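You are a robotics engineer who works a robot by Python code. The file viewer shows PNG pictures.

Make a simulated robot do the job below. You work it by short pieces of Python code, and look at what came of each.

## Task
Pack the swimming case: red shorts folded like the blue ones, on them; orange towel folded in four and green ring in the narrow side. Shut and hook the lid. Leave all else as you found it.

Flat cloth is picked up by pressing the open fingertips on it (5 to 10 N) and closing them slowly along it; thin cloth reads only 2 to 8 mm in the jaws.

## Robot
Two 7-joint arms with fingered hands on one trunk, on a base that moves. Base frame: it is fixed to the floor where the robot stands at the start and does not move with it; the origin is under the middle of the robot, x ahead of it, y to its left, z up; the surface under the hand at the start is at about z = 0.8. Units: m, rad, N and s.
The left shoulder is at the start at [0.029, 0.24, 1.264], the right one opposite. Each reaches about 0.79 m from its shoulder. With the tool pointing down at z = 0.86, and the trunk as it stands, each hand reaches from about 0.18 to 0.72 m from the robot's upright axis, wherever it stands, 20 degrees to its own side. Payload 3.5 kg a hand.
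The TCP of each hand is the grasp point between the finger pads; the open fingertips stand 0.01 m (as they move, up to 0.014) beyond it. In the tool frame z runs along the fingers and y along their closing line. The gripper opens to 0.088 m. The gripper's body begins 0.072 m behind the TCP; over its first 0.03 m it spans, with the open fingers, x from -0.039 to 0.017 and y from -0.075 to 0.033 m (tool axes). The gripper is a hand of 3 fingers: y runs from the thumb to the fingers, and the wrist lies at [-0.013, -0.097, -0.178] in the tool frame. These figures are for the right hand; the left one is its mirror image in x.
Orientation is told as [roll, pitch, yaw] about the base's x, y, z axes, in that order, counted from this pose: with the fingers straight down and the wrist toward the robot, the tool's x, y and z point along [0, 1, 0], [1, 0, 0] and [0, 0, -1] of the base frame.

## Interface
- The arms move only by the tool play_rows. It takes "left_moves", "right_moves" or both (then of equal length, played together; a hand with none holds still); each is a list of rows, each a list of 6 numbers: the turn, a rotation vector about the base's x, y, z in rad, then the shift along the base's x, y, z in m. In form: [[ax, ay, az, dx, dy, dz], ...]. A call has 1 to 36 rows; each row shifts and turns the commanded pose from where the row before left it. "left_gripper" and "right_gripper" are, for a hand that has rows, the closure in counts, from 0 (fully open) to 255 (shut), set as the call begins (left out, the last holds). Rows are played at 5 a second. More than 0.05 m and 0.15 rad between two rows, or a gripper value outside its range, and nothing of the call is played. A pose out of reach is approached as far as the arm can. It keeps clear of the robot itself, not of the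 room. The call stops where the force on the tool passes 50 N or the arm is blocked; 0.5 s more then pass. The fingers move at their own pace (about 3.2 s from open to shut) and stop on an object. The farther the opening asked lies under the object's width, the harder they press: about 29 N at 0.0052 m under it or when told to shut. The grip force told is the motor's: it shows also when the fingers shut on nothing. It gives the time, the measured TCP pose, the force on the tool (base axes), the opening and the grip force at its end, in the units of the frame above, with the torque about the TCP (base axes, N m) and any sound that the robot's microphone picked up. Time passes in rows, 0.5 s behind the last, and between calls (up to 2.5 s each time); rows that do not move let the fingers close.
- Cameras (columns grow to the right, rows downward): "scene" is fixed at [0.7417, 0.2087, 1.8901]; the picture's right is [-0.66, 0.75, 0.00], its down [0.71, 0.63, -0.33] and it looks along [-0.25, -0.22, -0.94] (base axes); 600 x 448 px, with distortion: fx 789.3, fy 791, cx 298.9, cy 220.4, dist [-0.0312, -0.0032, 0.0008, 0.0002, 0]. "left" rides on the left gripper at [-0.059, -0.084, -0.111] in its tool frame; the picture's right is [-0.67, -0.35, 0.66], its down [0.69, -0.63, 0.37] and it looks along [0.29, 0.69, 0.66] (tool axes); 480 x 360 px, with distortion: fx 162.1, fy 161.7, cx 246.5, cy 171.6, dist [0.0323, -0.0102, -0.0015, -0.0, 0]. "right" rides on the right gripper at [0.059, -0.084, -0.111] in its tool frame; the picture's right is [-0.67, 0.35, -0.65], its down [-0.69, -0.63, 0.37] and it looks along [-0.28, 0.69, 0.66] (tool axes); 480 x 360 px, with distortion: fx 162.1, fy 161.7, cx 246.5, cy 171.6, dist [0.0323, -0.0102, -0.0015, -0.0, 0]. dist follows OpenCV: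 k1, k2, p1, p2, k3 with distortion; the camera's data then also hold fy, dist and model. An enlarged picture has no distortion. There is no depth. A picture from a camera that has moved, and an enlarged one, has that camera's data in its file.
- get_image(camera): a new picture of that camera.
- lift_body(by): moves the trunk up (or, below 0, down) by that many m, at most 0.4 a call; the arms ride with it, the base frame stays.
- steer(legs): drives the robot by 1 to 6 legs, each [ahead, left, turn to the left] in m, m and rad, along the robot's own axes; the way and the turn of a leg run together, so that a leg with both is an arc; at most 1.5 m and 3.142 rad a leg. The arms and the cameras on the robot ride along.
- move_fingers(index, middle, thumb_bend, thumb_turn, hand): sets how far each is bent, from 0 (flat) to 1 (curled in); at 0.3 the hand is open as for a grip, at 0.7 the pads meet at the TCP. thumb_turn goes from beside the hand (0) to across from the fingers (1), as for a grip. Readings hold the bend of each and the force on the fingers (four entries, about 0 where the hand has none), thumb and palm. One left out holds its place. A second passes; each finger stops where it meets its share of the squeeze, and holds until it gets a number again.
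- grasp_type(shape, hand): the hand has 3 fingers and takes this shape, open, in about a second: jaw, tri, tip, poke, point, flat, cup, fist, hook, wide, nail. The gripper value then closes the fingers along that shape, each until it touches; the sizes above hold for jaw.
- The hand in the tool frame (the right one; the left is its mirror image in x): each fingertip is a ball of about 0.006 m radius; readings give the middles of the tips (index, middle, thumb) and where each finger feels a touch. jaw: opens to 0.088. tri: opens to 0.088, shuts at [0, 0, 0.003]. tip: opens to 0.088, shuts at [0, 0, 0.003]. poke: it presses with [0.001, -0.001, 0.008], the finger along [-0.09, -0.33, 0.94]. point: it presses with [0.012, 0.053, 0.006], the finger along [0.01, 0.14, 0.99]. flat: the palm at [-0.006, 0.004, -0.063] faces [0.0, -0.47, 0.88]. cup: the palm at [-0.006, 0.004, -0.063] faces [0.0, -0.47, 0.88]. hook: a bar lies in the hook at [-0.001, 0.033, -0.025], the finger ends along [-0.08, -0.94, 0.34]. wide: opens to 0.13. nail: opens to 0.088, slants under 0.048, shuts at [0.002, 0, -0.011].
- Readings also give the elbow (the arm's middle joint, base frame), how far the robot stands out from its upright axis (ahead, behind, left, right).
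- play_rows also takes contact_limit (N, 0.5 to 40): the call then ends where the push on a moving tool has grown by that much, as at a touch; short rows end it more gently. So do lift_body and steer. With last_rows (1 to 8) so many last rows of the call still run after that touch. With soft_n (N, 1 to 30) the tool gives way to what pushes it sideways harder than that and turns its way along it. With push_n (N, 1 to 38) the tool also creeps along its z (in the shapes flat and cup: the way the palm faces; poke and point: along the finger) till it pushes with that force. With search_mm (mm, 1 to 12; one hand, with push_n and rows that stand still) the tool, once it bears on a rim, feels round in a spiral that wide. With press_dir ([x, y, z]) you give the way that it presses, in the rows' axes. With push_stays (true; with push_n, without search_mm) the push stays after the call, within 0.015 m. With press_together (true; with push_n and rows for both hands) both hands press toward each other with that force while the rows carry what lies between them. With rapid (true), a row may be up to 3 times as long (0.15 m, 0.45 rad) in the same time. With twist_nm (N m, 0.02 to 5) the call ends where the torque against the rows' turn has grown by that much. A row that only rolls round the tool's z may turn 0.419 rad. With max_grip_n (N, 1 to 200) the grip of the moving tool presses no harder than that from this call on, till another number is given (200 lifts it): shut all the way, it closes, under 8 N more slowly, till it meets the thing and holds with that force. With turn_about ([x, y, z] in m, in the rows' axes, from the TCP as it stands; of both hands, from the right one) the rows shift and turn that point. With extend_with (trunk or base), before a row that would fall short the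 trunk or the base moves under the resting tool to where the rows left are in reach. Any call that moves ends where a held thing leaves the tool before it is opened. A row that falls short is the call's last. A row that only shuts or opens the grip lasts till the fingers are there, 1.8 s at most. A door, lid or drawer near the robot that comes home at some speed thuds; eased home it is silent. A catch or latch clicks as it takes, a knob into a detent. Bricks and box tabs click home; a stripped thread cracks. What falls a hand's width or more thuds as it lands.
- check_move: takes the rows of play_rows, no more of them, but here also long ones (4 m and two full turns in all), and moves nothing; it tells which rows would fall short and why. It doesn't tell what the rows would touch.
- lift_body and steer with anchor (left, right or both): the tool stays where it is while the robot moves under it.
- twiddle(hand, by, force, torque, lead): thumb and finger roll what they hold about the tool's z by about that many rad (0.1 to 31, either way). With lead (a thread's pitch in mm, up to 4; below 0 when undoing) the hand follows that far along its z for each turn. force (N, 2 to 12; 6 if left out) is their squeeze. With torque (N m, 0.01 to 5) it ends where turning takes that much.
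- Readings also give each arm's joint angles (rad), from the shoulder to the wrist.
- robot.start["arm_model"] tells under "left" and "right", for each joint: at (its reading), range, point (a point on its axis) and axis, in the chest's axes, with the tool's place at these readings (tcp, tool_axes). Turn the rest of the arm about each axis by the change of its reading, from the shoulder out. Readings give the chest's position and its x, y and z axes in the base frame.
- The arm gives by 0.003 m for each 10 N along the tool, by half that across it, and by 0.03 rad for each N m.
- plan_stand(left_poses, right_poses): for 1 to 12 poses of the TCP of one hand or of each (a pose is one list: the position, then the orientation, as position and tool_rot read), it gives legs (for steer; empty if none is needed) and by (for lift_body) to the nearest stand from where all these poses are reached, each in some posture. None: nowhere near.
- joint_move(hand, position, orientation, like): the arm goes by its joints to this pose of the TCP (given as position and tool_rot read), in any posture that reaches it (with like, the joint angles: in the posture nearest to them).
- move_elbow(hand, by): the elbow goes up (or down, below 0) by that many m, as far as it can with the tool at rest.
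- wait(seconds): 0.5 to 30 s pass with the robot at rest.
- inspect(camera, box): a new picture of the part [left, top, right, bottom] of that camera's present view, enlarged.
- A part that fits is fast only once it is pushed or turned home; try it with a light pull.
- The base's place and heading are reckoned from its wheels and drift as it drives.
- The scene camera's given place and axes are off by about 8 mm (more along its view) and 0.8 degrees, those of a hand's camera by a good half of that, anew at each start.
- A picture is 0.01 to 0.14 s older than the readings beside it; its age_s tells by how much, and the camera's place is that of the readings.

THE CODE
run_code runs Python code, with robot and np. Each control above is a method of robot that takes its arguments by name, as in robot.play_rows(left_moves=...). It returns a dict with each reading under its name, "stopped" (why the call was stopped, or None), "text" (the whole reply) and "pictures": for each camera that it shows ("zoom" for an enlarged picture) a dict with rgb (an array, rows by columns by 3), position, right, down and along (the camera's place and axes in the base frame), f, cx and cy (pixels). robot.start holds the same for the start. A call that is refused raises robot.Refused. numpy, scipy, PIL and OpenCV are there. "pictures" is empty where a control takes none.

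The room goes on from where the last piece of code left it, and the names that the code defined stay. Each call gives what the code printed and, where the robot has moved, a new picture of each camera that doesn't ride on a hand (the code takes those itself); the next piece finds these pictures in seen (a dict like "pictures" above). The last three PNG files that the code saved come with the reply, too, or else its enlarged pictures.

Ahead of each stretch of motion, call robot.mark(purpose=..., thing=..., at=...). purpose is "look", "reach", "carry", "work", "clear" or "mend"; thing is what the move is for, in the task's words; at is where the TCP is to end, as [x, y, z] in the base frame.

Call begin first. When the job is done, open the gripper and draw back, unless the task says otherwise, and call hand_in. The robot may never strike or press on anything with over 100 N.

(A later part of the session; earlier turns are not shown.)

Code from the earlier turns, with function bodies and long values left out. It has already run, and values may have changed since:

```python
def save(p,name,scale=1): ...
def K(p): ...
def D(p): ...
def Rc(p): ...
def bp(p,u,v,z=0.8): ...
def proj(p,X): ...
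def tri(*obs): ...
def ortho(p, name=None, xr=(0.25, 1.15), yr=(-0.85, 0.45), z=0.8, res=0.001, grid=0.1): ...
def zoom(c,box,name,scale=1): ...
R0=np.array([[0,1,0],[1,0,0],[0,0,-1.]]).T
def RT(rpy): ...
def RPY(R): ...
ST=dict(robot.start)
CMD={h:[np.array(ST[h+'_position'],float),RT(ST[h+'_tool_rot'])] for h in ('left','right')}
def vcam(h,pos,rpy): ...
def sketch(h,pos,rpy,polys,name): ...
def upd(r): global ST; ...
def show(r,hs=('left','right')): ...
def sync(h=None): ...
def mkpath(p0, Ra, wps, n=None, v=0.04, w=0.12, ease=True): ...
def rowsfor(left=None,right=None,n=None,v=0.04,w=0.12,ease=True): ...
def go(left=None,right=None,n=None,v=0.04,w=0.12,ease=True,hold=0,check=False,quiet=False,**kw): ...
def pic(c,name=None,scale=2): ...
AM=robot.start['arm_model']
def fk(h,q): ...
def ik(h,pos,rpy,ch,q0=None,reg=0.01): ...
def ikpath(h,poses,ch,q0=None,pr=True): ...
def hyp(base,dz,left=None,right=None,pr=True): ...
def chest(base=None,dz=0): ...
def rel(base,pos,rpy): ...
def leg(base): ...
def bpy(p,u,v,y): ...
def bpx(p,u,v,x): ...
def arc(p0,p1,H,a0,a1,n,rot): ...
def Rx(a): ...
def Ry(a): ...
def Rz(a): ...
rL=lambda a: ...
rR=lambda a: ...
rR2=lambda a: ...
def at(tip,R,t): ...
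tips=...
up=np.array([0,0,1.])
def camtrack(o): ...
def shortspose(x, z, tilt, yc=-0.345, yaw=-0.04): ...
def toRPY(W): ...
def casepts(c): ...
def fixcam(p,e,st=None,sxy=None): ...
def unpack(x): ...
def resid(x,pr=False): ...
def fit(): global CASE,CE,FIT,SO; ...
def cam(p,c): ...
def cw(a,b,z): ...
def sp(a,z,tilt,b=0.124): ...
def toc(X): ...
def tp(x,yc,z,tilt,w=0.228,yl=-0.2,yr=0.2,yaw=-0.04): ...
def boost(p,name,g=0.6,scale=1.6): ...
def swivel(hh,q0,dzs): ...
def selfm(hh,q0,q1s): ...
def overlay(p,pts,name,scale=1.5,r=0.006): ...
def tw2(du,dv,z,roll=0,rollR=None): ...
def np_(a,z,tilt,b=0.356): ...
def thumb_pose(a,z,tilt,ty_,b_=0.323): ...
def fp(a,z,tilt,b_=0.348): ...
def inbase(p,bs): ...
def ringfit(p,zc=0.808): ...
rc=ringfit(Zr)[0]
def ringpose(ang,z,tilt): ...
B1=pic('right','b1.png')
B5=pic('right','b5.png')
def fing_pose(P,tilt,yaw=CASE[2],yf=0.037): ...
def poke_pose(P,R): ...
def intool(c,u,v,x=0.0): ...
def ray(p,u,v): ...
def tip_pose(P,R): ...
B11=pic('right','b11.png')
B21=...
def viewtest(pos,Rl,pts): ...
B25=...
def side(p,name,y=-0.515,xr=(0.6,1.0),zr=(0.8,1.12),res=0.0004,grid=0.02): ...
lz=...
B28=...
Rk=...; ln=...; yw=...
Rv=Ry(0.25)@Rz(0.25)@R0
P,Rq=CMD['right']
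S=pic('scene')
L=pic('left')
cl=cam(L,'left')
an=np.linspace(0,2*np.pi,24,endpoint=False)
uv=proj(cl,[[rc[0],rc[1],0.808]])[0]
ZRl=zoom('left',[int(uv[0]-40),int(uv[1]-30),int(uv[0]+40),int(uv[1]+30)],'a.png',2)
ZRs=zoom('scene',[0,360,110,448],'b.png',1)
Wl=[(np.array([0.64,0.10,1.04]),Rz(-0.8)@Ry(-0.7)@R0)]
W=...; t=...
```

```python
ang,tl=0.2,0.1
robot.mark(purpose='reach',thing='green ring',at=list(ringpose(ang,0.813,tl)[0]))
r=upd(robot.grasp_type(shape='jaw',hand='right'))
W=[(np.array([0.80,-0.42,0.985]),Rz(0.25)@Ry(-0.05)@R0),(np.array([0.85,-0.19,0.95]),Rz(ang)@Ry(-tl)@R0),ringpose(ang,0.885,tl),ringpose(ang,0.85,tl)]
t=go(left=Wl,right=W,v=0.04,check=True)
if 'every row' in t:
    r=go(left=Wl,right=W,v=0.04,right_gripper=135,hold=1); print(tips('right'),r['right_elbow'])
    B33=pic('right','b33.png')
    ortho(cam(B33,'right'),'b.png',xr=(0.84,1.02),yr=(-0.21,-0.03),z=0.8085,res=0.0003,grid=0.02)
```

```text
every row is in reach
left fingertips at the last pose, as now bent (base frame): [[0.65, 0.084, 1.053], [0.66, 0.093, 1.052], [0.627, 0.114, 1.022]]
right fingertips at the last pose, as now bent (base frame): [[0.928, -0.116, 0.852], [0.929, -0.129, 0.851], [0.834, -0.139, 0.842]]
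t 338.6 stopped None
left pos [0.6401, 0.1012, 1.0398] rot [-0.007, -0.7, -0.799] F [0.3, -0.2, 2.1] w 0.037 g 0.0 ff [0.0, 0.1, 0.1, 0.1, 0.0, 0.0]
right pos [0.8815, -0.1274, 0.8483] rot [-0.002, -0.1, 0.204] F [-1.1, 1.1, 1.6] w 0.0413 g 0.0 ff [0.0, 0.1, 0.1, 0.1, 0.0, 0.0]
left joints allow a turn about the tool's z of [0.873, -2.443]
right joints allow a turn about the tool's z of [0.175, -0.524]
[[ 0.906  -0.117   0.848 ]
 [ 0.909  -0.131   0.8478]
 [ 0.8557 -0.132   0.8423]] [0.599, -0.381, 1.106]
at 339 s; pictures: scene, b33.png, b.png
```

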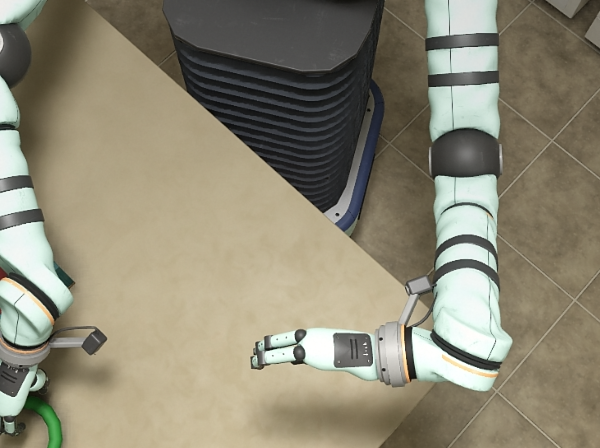

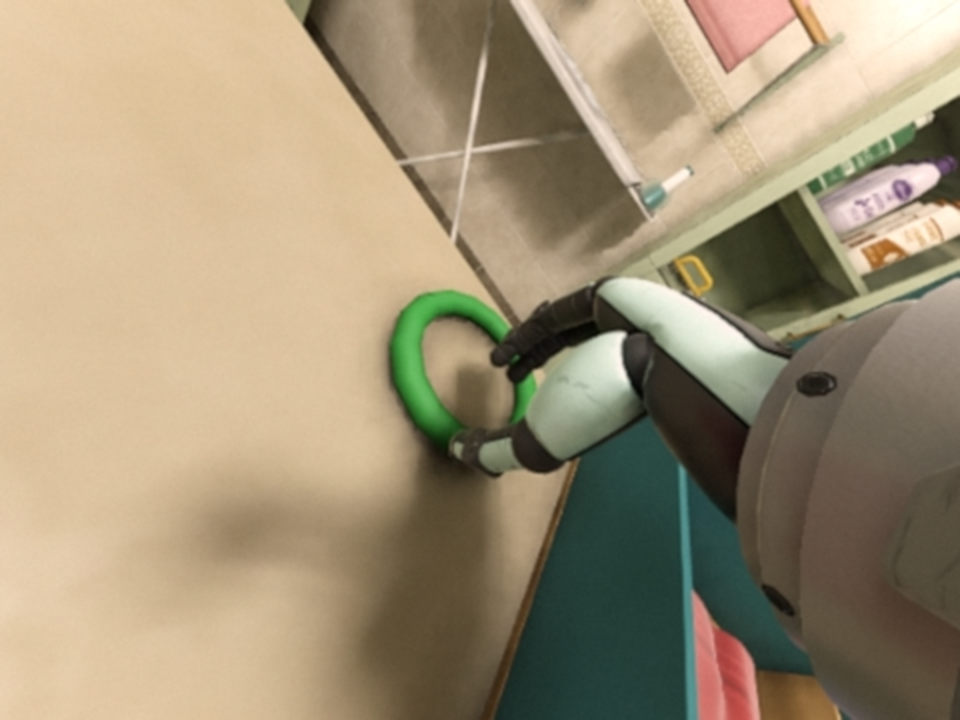

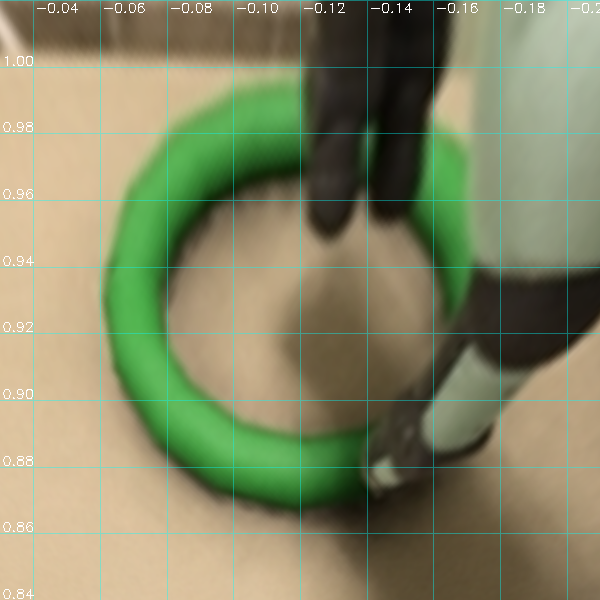

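```python
Rr_=Rz(ang)@Ry(-tl)@R0
G=np.array([0.880,-0.1325,0.8135])
r=go(right=[(G,Rr_)],n=4,right_gripper=165); print(tips('right'))
r=go(right=[(G-up*0.0015,Rr_)],n=4,hold=3,right_gripper=255,max_grip_n=18); print(tips('right'),r.get('right_touch'))
B34=pic('right','b34.png')
```

```text
t 339.8 stopped None
right pos [0.8818, -0.1296, 0.8121] rot [0.0, -0.1, 0.202] F [0.2, 0.4, 2.7] w 0.0291 g 0.1 ff [0.0, 0.0, 0.1, 0.0, 1.8, 0.0]
right_touch [None, None, [0.0029, -0.0254, 0.0094]]
right joints allow a turn about the tool's z of [0.175, -0.349]
[[ 0.9012 -0.121   0.8111]
 [ 0.9044 -0.1343  0.8112]
 [ 0.8607 -0.1341  0.807 ]]
t 342.5 stopped None
right pos [0.8815, -0.1296, 0.8114] rot [-0.002, -0.1, 0.202] F [-0.8, 0.9, 1.5] w 0.0123 g 18.2 ff [10.5, 5.7, 0.0, 0.1, 17.4, 0.0]
left_mean force [-0.28, 1.65, 2.19]
right_mean force [-0.68, 0.82, 1.52]
right_touch [[0.0044, 0.0081, 0.0031], [-0.01, 0.0078, 0.0031], [-0.0009, -0.0099, 0.0032]]
right joints allow a turn about the tool's z of [0.175, -0.349]
[[ 0.892  -0.1216  0.8098]
 [ 0.8943 -0.1355  0.8093]
 [ 0.8677 -0.133   0.8076]] [[0.0044, 0.0081, 0.0031], [-0.01, 0.0078, 0.0031], [-0.0009, -0.0099, 0.0032]]
at 342 s; pictures: scene, b34.png
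```

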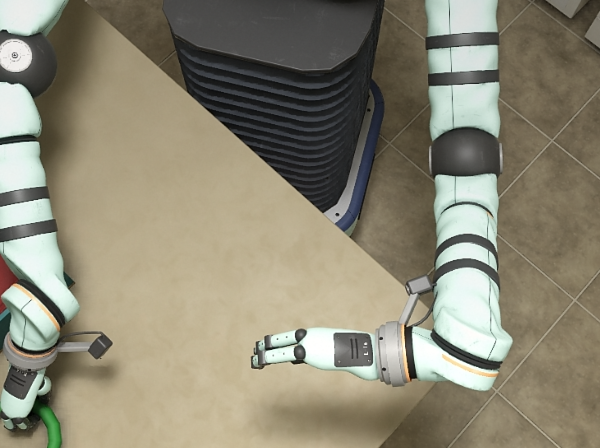

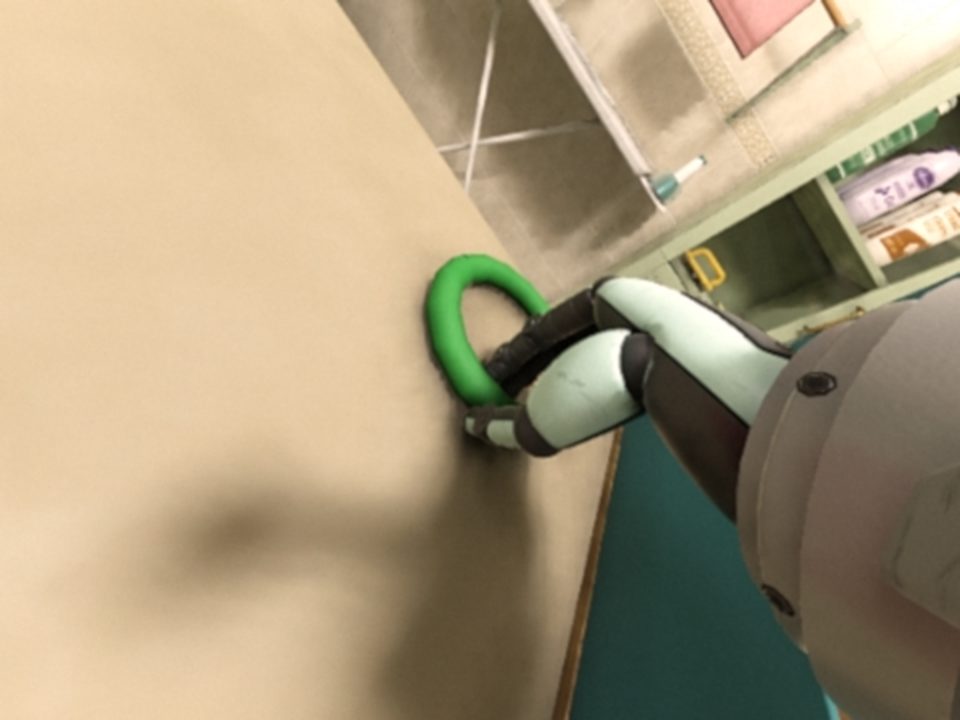

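```python
Rp=Rz(-0.046)@Ry(-0.1)@R0
PL=np.array([0.823,-0.585,0.841])
robot.mark(purpose='carry',thing='green ring',at=list(PL))
W=[(np.array([0.875,-0.13,0.87]),Rr_),(np.array([0.855,-0.16,0.935]),Rr_),(np.array([0.825,-0.36,0.95]),Rz(0.1)@Ry(-0.1)@R0),(np.array([0.823,-0.56,0.935]),Rp),(PL+[0,0,0.045],Rp)]
t=go(right=W+[(PL,Rp)],v=0.035,check=True)
if 'every row' in t:
    r=go(right=W,v=0.035); print(r['right_elbow'])
    B35=pic('right','b35.png')
    ZL35=lz([0.87,-0.58,0.89],'a.png',40)
```

```text
every row is in reach
right fingertips at the last pose, as now bent (base frame): [[0.835, -0.58, 0.838], [0.834, -0.593, 0.838], [0.81, -0.584, 0.836]]
t 346.8 stopped None
right pos [0.8232, -0.5856, 0.8845] rot [-0.002, -0.098, -0.045] F [0.2, 1.1, 0.9] w 0.0122 g 18.3 ff [11.4, 7.6, 0.0, 0.0, 18.0, 0.1]
right_touch [[0.007, 0.0078, 0.0028], [-0.0109, 0.0077, 0.0034], [0.0008, -0.0103, 0.0017]]
right joints allow a turn about the tool's z of [1.396, -0.349]
[0.514, -0.732, 1.219]
at 347 s; pictures: scene, b35.png, a.png
```

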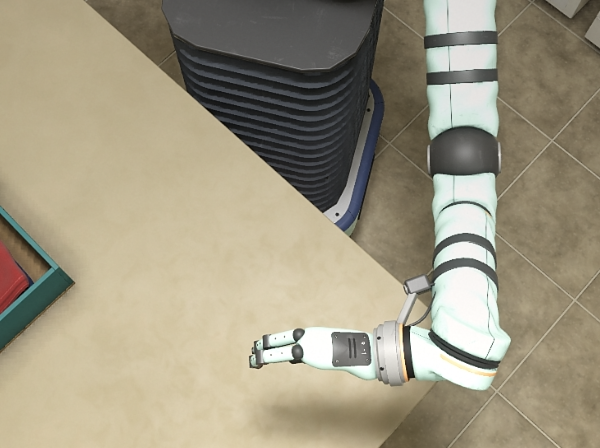

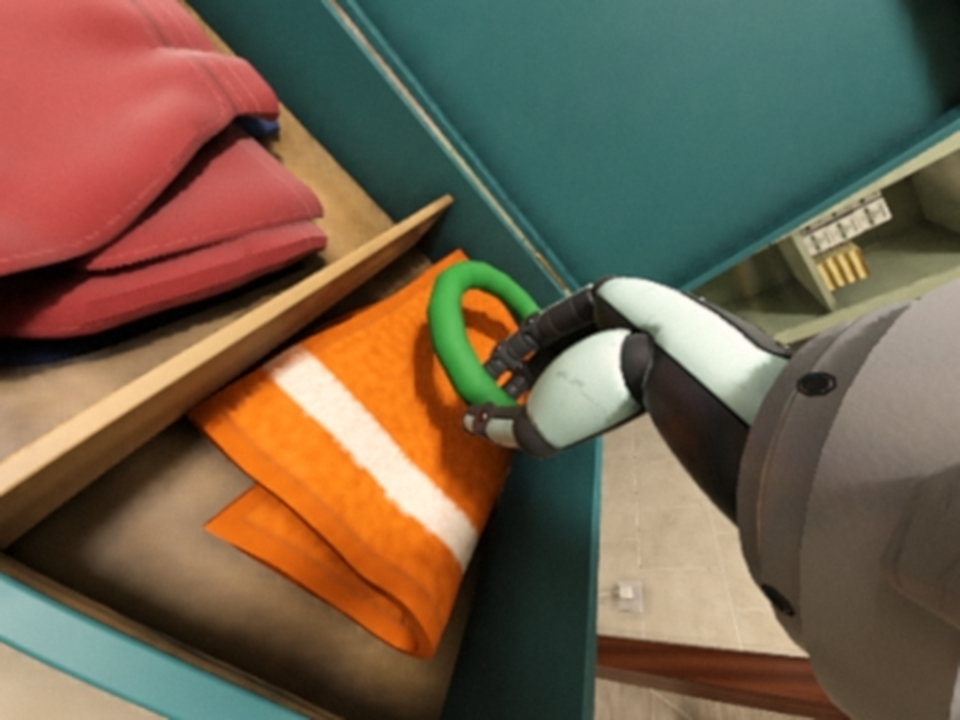

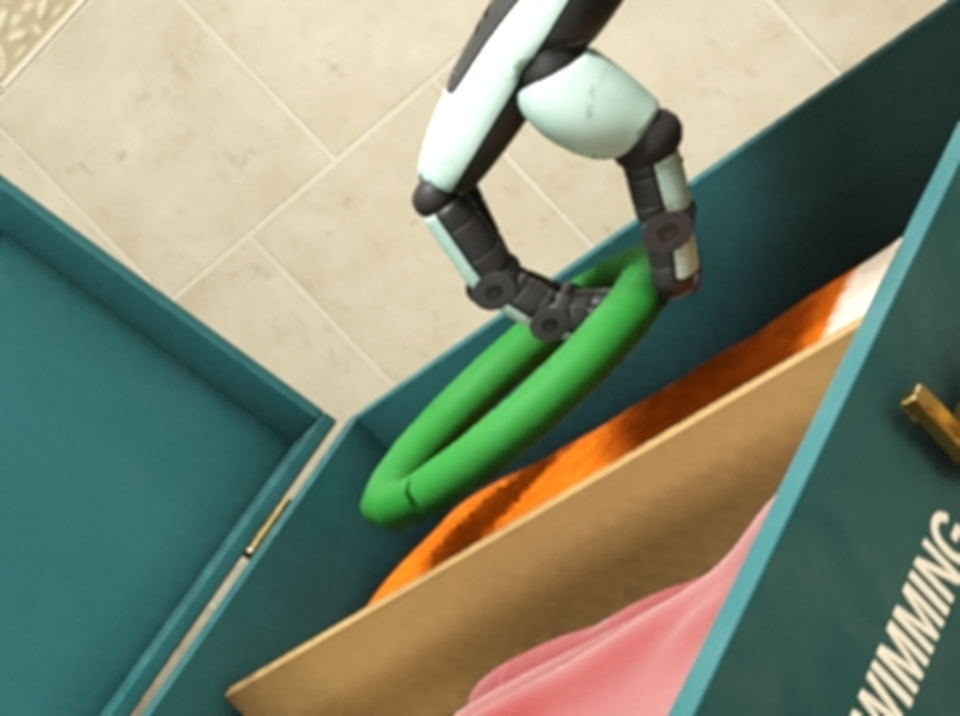

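```python
r=go(right=[(PL+[0,0,0.002],Rp)],n=6,contact_limit=5); print(tips('right'))
B36=pic('right','a.png')
robot.mark(purpose='clear',thing='green ring',at=[0.80,-0.56,0.96])
P=CMD['right'][0].copy()
r=go(right=[(P+[0,0,0.001],Rp)],n=5,right_gripper=150,max_grip_n=200); print(tips('right'))
W=[(P+[0,0,0.05],Rp),(np.array([0.80,-0.56,0.97]),Rz(-0.046)@Ry(-0.15)@R0)]
t=go(right=W,v=0.03,check=True)
if 'every row' in t:
    r=go(right=W,v=0.03,hold=1)
    B37=pic('right','b37.png')
    Z37=zoom('right',[100,110,330,320],'z37.png',2)
```

```text
t 349.0 stopped None
right pos [0.8234, -0.5844, 0.8417] rot [-0.003, -0.1, -0.045] F [-0.5, 0.7, 0.5] w 0.012 g 17.9 ff [11.2, 7.6, 0.1, 0.1, 18.1, 0.0]
right_touch [[0.0066, 0.0081, 0.0026], [-0.0097, 0.0089, 0.0028], [0.0017, -0.0099, 0.0023]]
right joints allow a turn about the tool's z of [1.396, -2.443]
[[ 0.835  -0.5782  0.8404]
 [ 0.8356 -0.5938  0.839 ]
 [ 0.8092 -0.583   0.8378]]
t 351.2 stopped None
right pos [0.8232, -0.5846, 0.843] rot [-0.002, -0.099, -0.044] F [-0.8, 0.6, 0.4] w 0.0347 g 0.1 ff [0.0, 0.0, 0.1, 0.1, 0.1, 0.0]
right joints allow a turn about the tool's z of [1.396, -2.443]
[[ 0.8469 -0.5794  0.841 ]
 [ 0.8473 -0.5945  0.8418]
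 [ 0.7991 -0.5838  0.8367]]
every row is in reach
right fingertips at the last pose, as now bent (base frame): [[0.825, -0.555, 0.968], [0.824, -0.57, 0.969], [0.776, -0.559, 0.962]]
t 352.9 stopped None
right pos [0.8006, -0.5593, 0.9687] rot [0.0, -0.152, -0.047] F [0.2, -0.5, 0.4] w 0.0347 g 0.1 ff [0.1, 0.1, 0.0, 0.1, 0.0, 0.0]
right joints allow a turn about the tool's z of [1.047, -0.349]
at 353 s; pictures: scene, a.png, b37.png, z37.png
```

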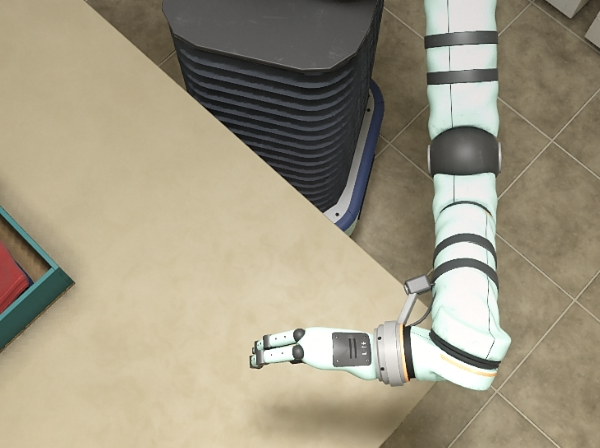

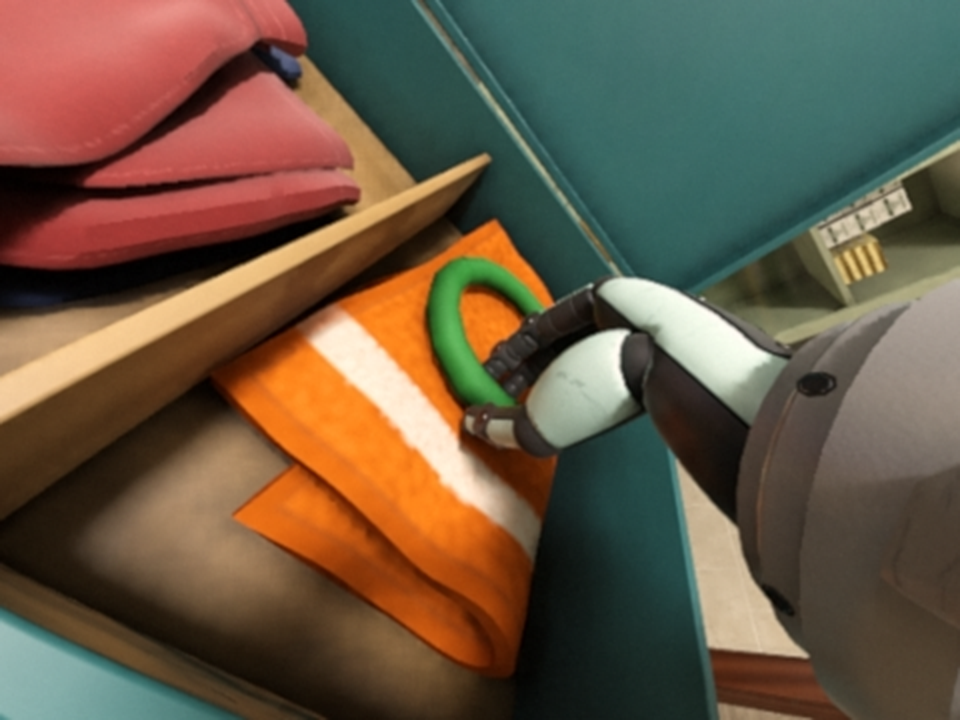

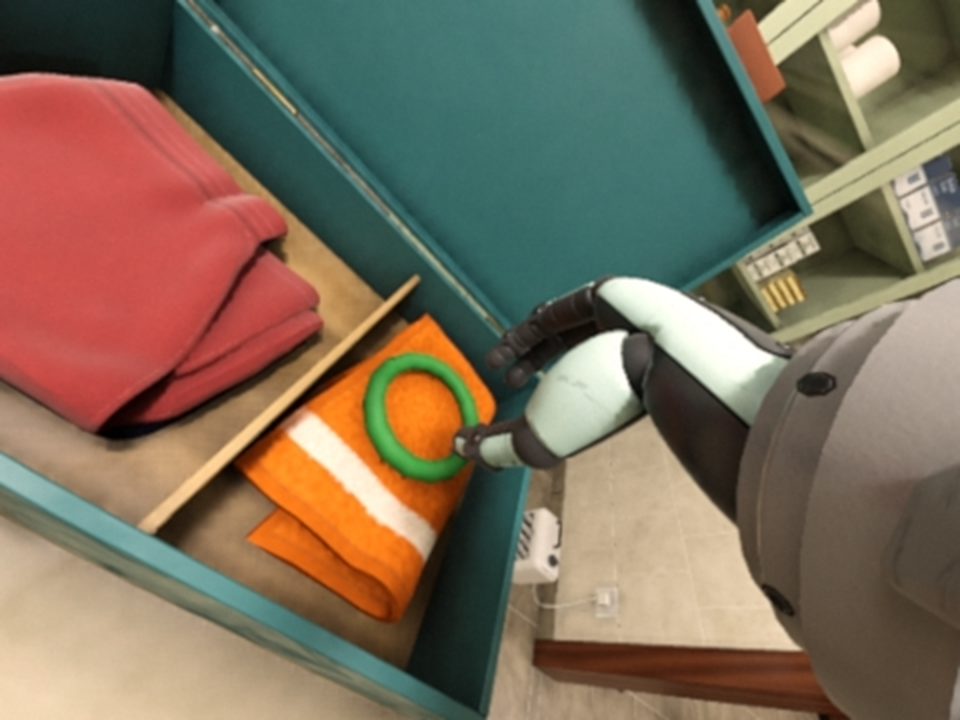

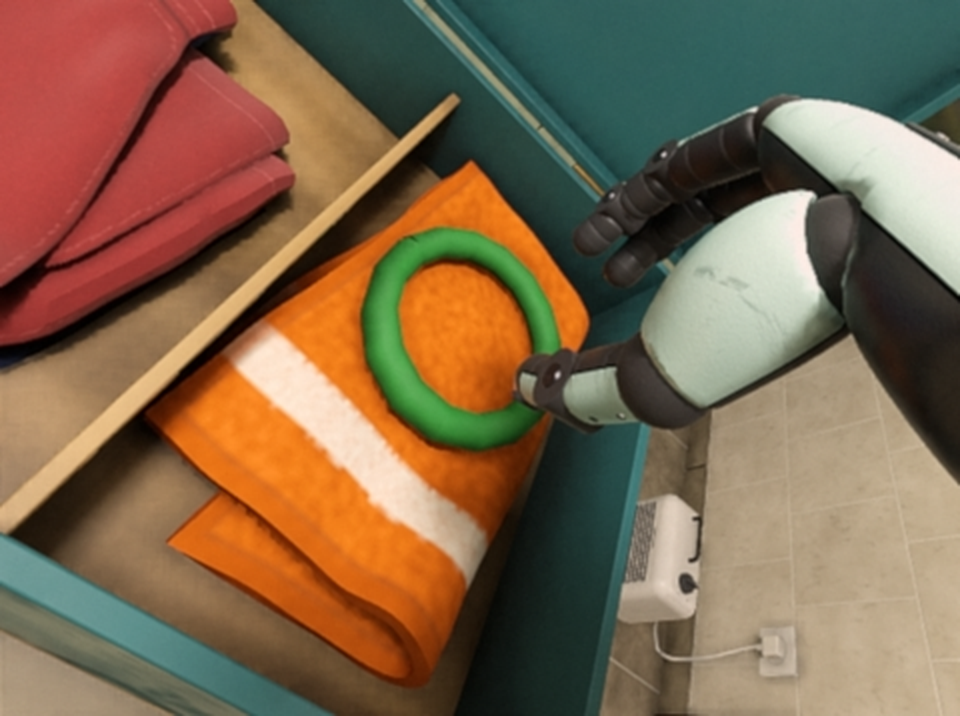

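```python
L38=pic('left','l38.png')
ZP1=zoom('right',[320,0,400,60],'zp1.png',2)
ZP2=lz([1.04,-0.46,1.16],'zp2.png',40)
```

```text
at 353 s; pictures: l38.png, zp1.png, zp2.png
```

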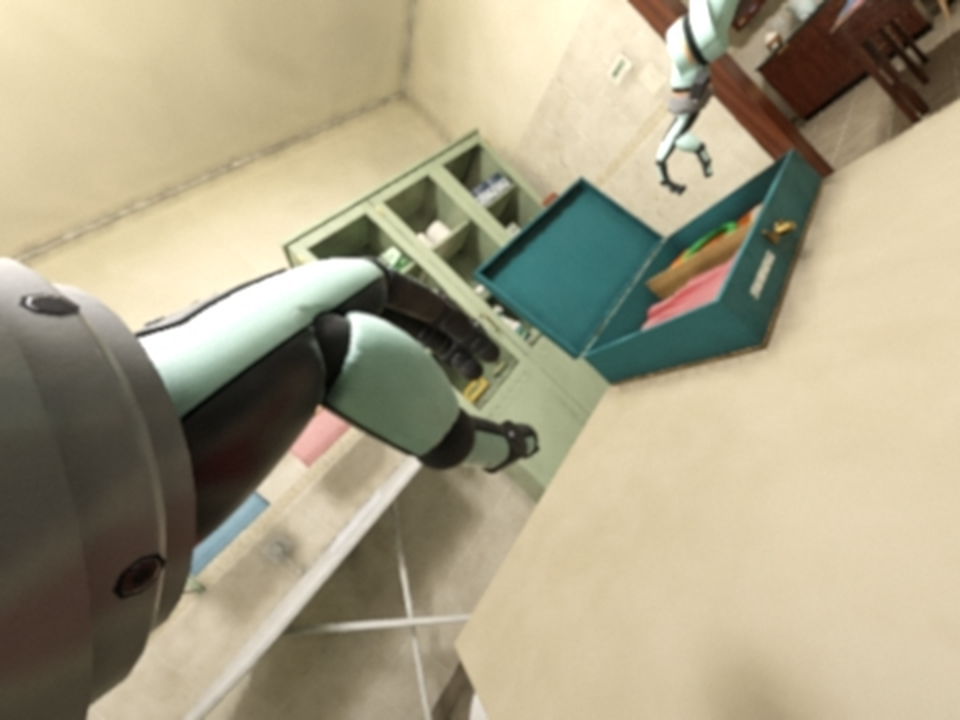

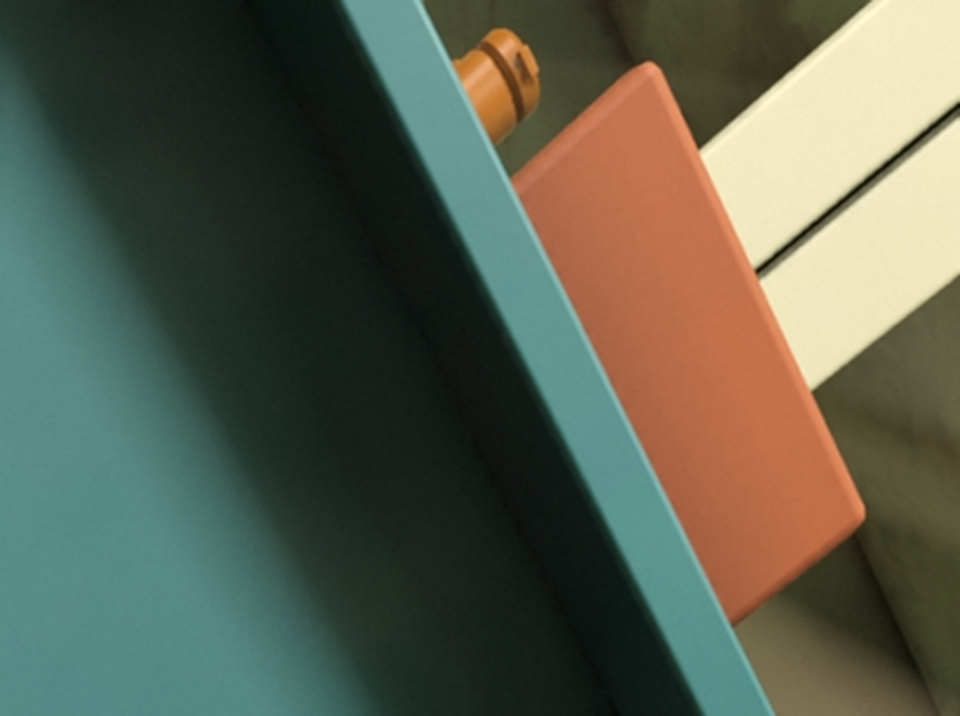

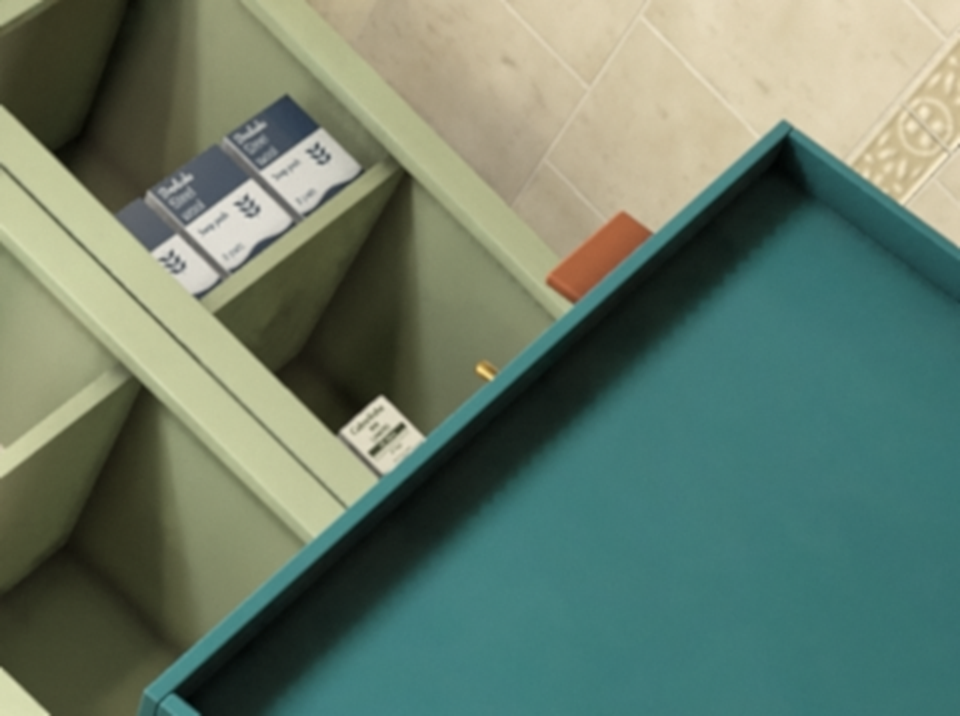

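```python
c1=cam(ZP1,'right');c2=cam(ZP2,'left')
TL=tri((c1,652/2,63/2),(c2,549/2,281/2));TR=tri((c1,865/2,515/2),(c2,626/2,213/2));print('tab',TL,TR)
ZP3=zoom('right',[370,70,440,130],'a.png',2)   # right top corner
ZP4=zoom('right',[215,125,285,185],'b.png',2)  # right hinge corner
ZP5=lz([0.99,-0.68,0.89],'c.png',40)
```

```text
tab (array([ 1.0522, -0.5355,  1.1707]), [0.0019, 0.0019]) (array([ 1.046 , -0.5931,  1.17  ]), [0.0019, 0.0019])
at 353 s; pictures: a.png, b.png, c.png
```

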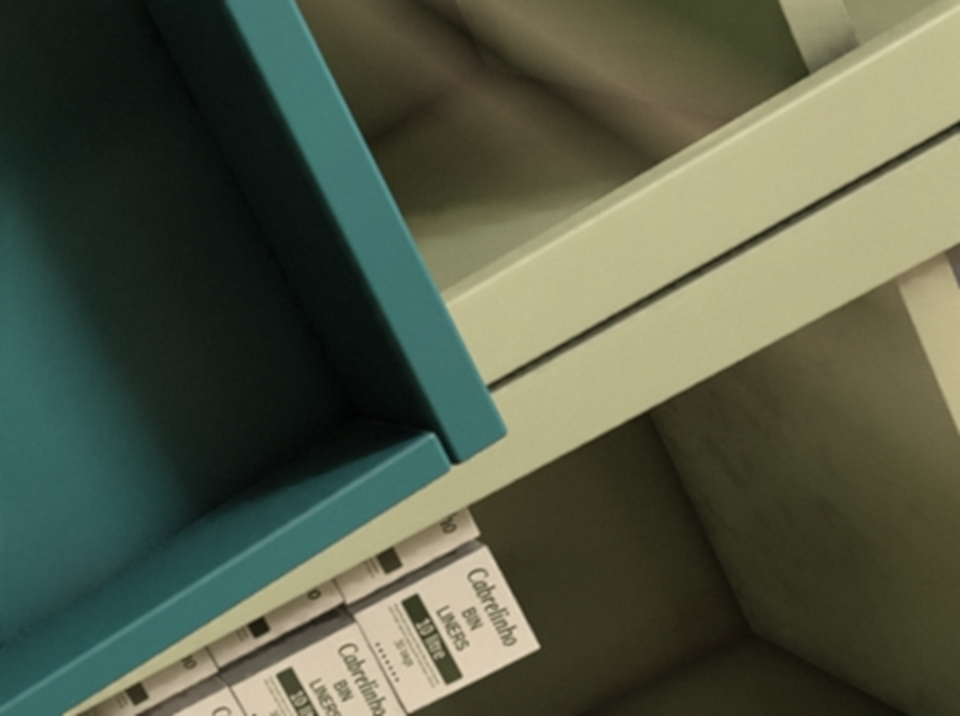

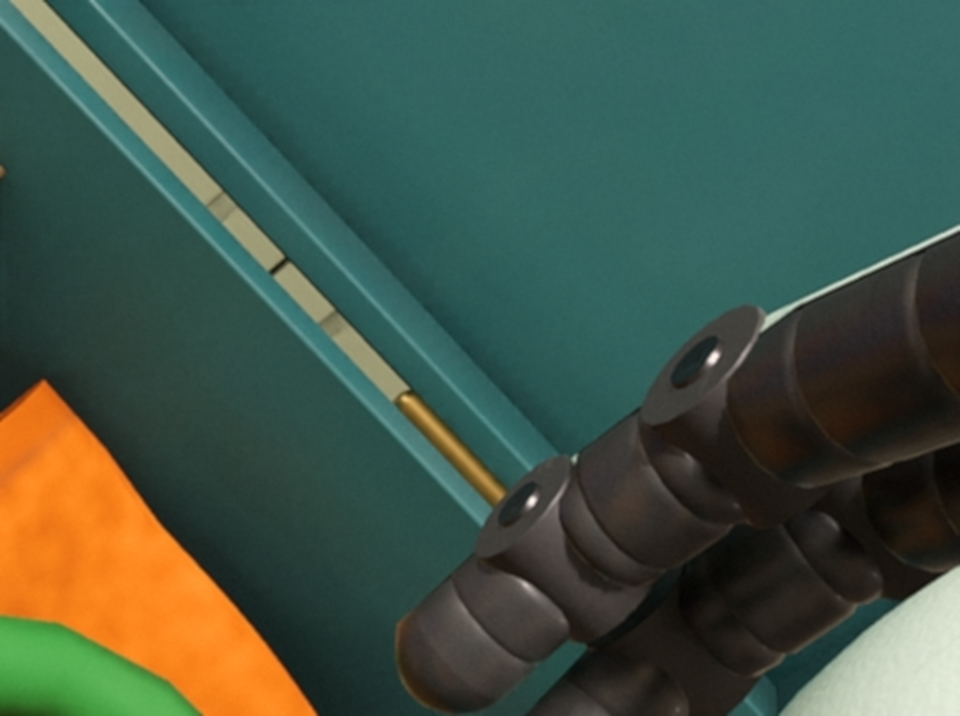

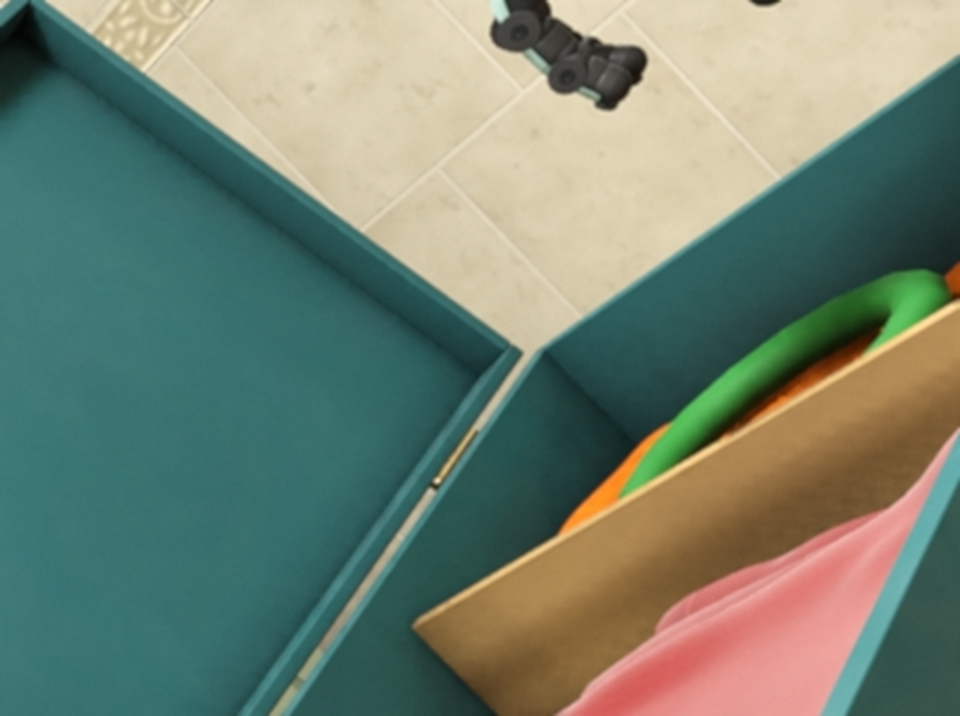

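```python
c3=cam(ZP3,'right');c4=cam(ZP4,'right');c5=cam(ZP5,'left')
print('corner',tri((c3,505/2,433/2),(c2,785/2,122/2)))
print('hinge',tri((c4,403/2,396/2),(c5,436/2,484/2)))
cB25=cam(B25,'right');cB37=cam(B37,'right');cB1=cam(B1,'right')
print('tabR (right cam only)',tri((cB25,737/2,87/2),(c1,865/2,515/2),(cB1,762/2,45/2)))
print('tabL',tri((cB25,697/2,13/2),(c1,652/2,63/2)))
print('corner r only',tri((c3,505/2,433/2),(cB25,762/2,209/2),(cB1,786/2,145/2),(cam(B5,'right'),929/2,160/2)))
print('hinge r only',tri((c4,403/2,396/2),(cam(B21,'right'),641/2,271/2),(cam(B28,'right'),585/2,267/2),(cam(B11,'right'),869/2,213/2)))
for nm,(u,v) in dict(peg=(481,365)).items():
    for x in (1.045,1.05,1.055): print(nm,np.round(bpx(c2,u/2,v/2,x),4))
print(cw(0.267,0.34,0.885),cw(0,0.34,0.885),cw(0,0.224,0.885))
print(AM['right']['range'])
```

```text
corner (array([ 1.0273, -0.689 ,  1.151 ]), [0.0021, 0.0021])
hinge (array([ 0.985 , -0.5829,  0.8834]), [0.0, 0.0])
tabR (right cam only) (array([ 1.0403, -0.593 ,  1.1692]), [0.0024, 0.0016, 0.0039])
tabL (array([ 1.0431, -0.5343,  1.1701]), [0.0003, 0.0003])
corner r only (array([ 1.025 , -0.6871,  1.1525]), [0.0009, 0.0017, 0.0005, 0.0003])
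hinge r only (array([ 0.9795, -0.5811,  0.8866]), [0.0002, 0.0006, 0.0012, 0.0009])
peg [ 1.045  -0.4623  1.1601]
peg [ 1.05  -0.468  1.161]
peg [ 1.055  -0.4738  1.1619]
[ 0.9793 -0.573   0.885 ] [ 0.7126 -0.5607  0.885 ] [ 0.718  -0.4448  0.885 ]
[[-1.15192, 2.96706], [-0.40143, 2.56563], [-2.56563, 2.56563], [0.03491, 2.51327], [-2.86234, 2.86234], [-2.86234, 2.86234], [-3.00197, 3.00197]]
at 353 s; pictures: none, as the robot has not moved
```

```python
print(toc(np.array([1.044,-0.564,1.17])), toc(np.array([0.983,-0.582,0.886])))
HA,HZ,BT=0.271,0.886,0.329
def lidpt(phi,u,w,b=None):
    return cw(HA-u*np.cos(phi)+w*np.sin(phi),BT if b is None else b,HZ+u*np.sin(phi)+w*np.cos(phi))
def tolid(X,phi):
    a,b,z=toc(np.array(X)); d=np.array([a-HA,z-HZ]); return np.round([d@[-np.cos(phi),np.sin(phi)],d@[np.sin(phi),np.cos(phi)],b],4)
PH0=1.745
print('tab',tolid([1.0431,-0.5343,1.1701],PH0),tolid([1.0403,-0.593,1.1692],PH0),tolid([1.0522,-0.5355,1.1707],PH0),tolid([1.046,-0.5931,1.17],PH0),'corner',tolid([1.025,-0.6871,1.1525],PH0))
S2=0.018
def Rt_(t): return Rz(CASE[2])@Ry(-t)@R0
def byfing(P,t): R=Rt_(t); return (P-R@np.array([-0.002,S2,0.003]),R)
def bythumb(P,t): R=Rt_(t); return (P-R@np.array([0,-S2,0.002]),R)
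for t0 in (0.1,0.2,0.3,0.4):
    Wap=[(np.array([0.86,-0.56,1.10]),Rt_(0.3)),(np.array([0.96,-0.56,1.205]),Rt_(0.3)),byfing(lidpt(PH0,0.325,0.026),t0),byfing(lidpt(PH0,0.283,0.026),t0)]
    print(t0,end=' '); t=go(right=Wap,v=0.04,check=True)
```

```text
[0.331 0.328 1.17 ] [0.271 0.349 0.886]
tab [0.2898 0.0079 0.298 ] [0.2888 0.0081 0.357 ] [0.2923 0.0166 0.299 ] [0.2908 0.0138 0.357 ] corner [0.2711 0.     0.452 ]
0.1 right hand would fall short: row 10, 11 (row 10: the arm is stretched; short by 0.011 m and 0.017 rad; no clear posture reaches the last pose from here; it does with the base 0.1 m ahead and 0.0 to the left; it does with the tool turned by [-0.017, -0.524, 0.0] rad about the base axes; with extend_with the robot looks for a place from which the rows are in reach)
right fingertips at the last pose, as now bent (base frame): [[1.065, -0.559, 1.159], [1.064, -0.573, 1.16], [1.016, -0.562, 1.155]]
0.2 right hand would fall short: row 10, 11 (row 10: the arm is stretched; short by 0.003 m and 0.0 rad; no clear posture reaches the last pose from here; it does with the base 0.1 m ahead and 0.0 to the left; it does with the tool turned by [-0.017, -0.524, 0.0] rad about the base axes; with extend_with the robot looks for a place from which the rows are in reach)
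right fingertips at the last pose, as now bent (base frame): [[1.065, -0.559, 1.159], [1.064, -0.573, 1.16], [1.017, -0.562, 1.15]]
0.3 right hand would fall short: row 11 (row 11: the arm is stretched; short by 0.016 m and 0.0 rad; another posture of the arm reaches the last pose; with extend_with the robot looks for a place from which the rows are in reach)
right fingertips at the last pose, as now bent (base frame): [[1.065, -0.559, 1.16], [1.064, -0.573, 1.161], [1.018, -0.562, 1.146]]
0.4 every row is in reach
right fingertips at the last pose, as now bent (base frame): [[1.065, -0.559, 1.16], [1.064, -0.573, 1.161], [1.019, -0.562, 1.142]]
at 353 s; pictures: scene
```

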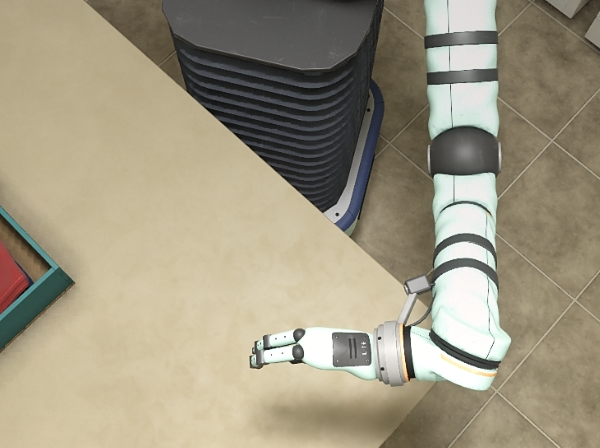

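```python
S2=0.0235
t0=0.47
Wap=[(np.array([0.86,-0.56,1.10]),Rt_(0.35)),(np.array([0.96,-0.56,1.195]),Rt_(t0)),byfing(lidpt(PH0,0.318,0.028),t0)]
t=go(right=Wap+[byfing(lidpt(PH0,0.283,0.03),t0)],v=0.04,check=True)
if 'every row' in t:
    robot.mark(purpose='reach',thing='lid',at=list(byfing(lidpt(PH0,0.283,0.03),t0)[0]))
    r=go(right=Wap,v=0.04,hold=1); print([tolid(x,PH0) for x in tips('right')],r['right_elbow'],r['right_joint angles'])
    B39=pic('right','b39.png'); Z39=zoom('right',[170,140,310,270],'z39.png',2)
    ZL39=lz([1.04,-0.55,1.18],'a.png',40)
```

```text
every row is in reach
right fingertips at the last pose, as now bent (base frame): [[1.064, -0.559, 1.158], [1.063, -0.573, 1.159], [1.02, -0.562, 1.136]]
t 355.7 stopped None
right pos [1.0449, -0.5635, 1.1858] rot [0.002, -0.466, -0.049] F [-0.3, 0.5, 0.1] w 0.0347 g 0.1 ff [0.1, 0.1, 0.0, 0.0, 0.0, 0.0]
right joints allow a turn about the tool's z of [0.698, -0.349]
[array([0.3169, 0.0295, 0.323 ]), array([0.3169, 0.0295, 0.336 ]), array([ 0.2878, -0.009 ,  0.328 ])] [0.596, -0.613, 1.244] [1.733, 1.321, -1.426, 0.74, 1.541, -0.831, 0.686]
at 356 s; pictures: scene, b39.png, z39.png, a.png
```

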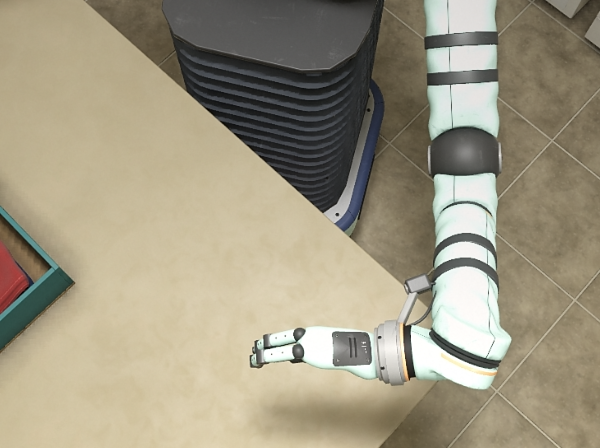

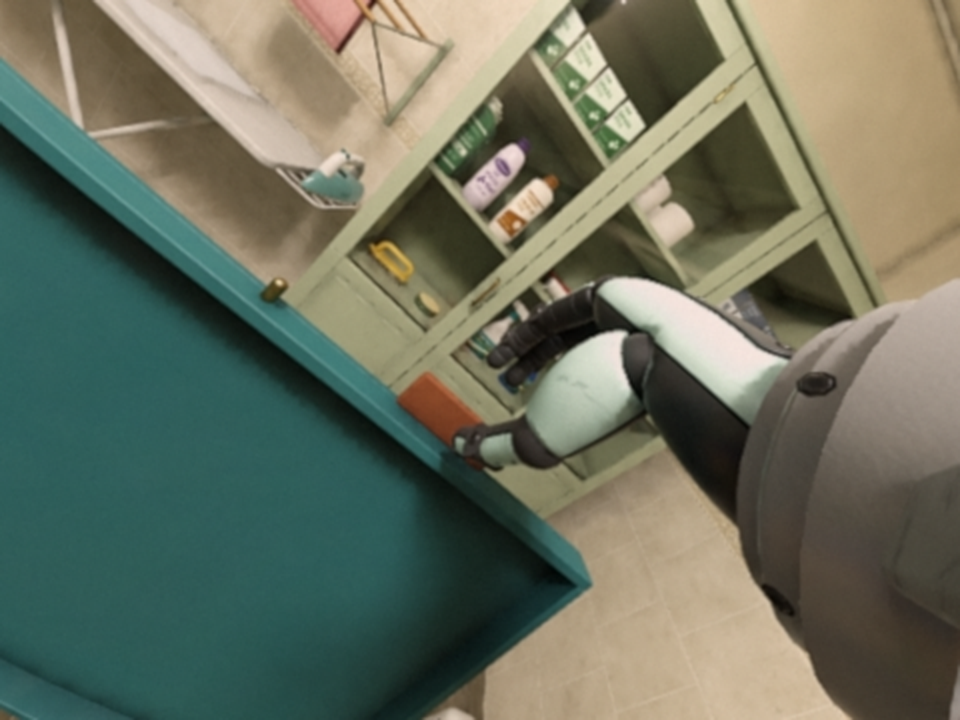

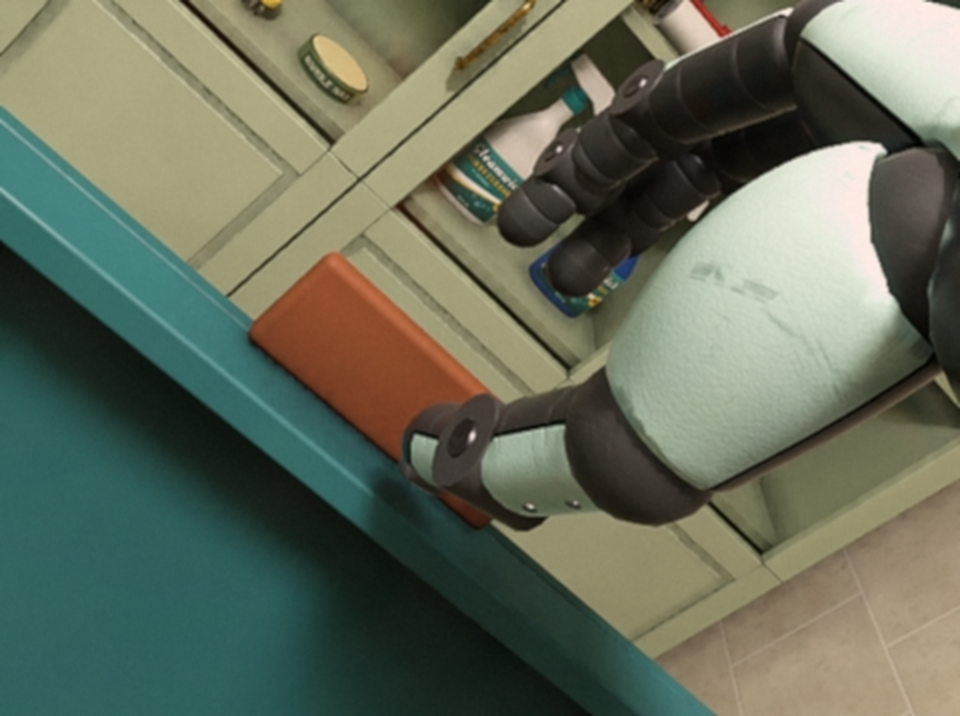

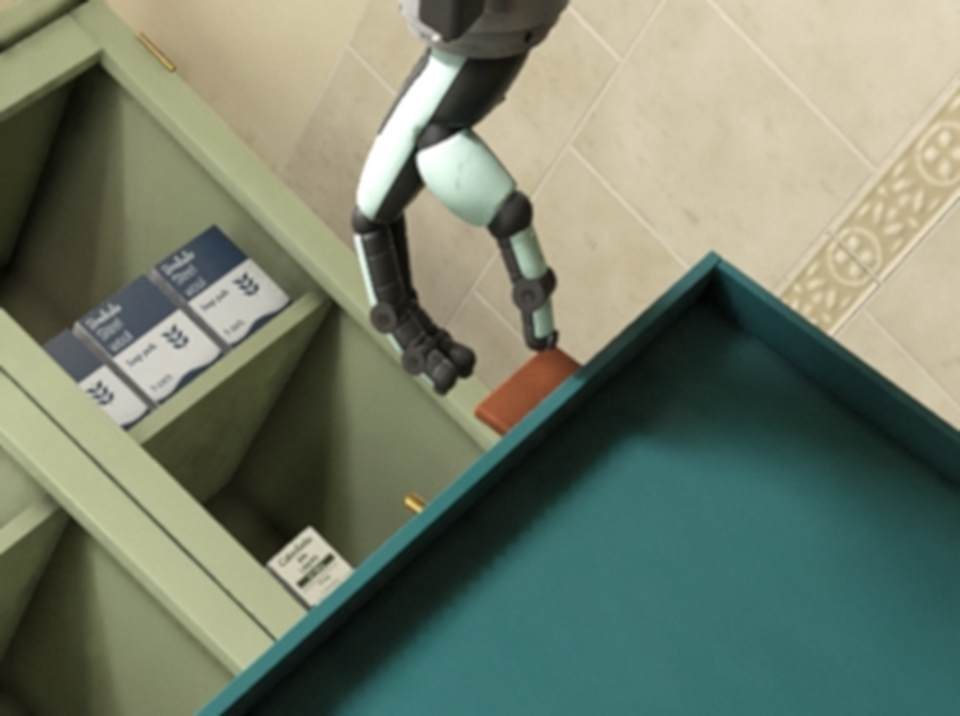

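```python
c6=cam(Z39,'right')
X,e=tri((c1,648/2,68/2),(c6,328/2,262/2));print('tab inner top left',tolid(X,PH0),e)
def onplane(c,u,v,k,val,phi=PH0):
    o=np.array(c['position'],float);d=ray(c,u,v);a=tolid(o,phi)[k];b=tolid(o+d,phi)[k];return tolid(o+d*(val-a)/(b-a),phi)
for U in (0.269,0.271,0.273):
    print(U,[ (nm,onplane(c6,u/2,v/2,0,U).tolist()) for nm,(u,v) in dict(rootL=(250,335),rootR=(478,527),lowEdge=(200,358),outerEdge=(100,190),seam=(100,200)).items()])
for Wv in (0.0,): print('rim inner lower edge',onplane(c6,100/2,318/2,1,0.0))
print('tab top outer', onplane(c6,340/2,255/2,0,0.291))
cb39=cam(B39,'right'); X,e=tri((cb39,592/2,582/2),(c3,505/2,433/2)); print('corner',tolid(X,PH0),e)
print('peg root',onplane(cb39,268/2,297/2,0,0.271),'peg top',onplane(cb39,281/2,283/2,0,0.284))
```

```text
tab inner top left [0.2914 0.0117 0.299 ] [0.0003, 0.0003]
0.269 [('rootL', [0.2691, 0.0176, 0.3]), ('rootR', [0.2691, 0.0176, 0.361]), ('lowEdge', [0.2691, 0.0004, 0.293]), ('outerEdge', [0.2692, 0.0237, 0.264]), ('seam', [0.2696, 0.0206, 0.265])]
0.271 [('rootL', [0.2716, 0.0141, 0.299]), ('rootR', [0.2716, 0.0141, 0.358]), ('lowEdge', [0.2716, -0.0031, 0.293]), ('outerEdge', [0.2714, 0.0192, 0.264]), ('seam', [0.2709, 0.0163, 0.265])]
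0.273 [('rootL', [0.2728, 0.0099, 0.298]), ('rootR', [0.2728, 0.0099, 0.355]), ('lowEdge', [0.273, -0.0064, 0.292]), ('outerEdge', [0.2737, 0.0148, 0.264]), ('seam', [0.2732, 0.0118, 0.265])]
rim inner lower edge [0.264  0.0002 0.278 ]
tab top outer [0.2908 0.0199 0.301 ]
corner [0.2701 0.0002 0.453 ] [0.0004, 0.0004]
peg root [0.2712 0.0122 0.229 ] peg top [0.2844 0.0007 0.232 ]
at 356 s; pictures: none, as the robot has not moved
```

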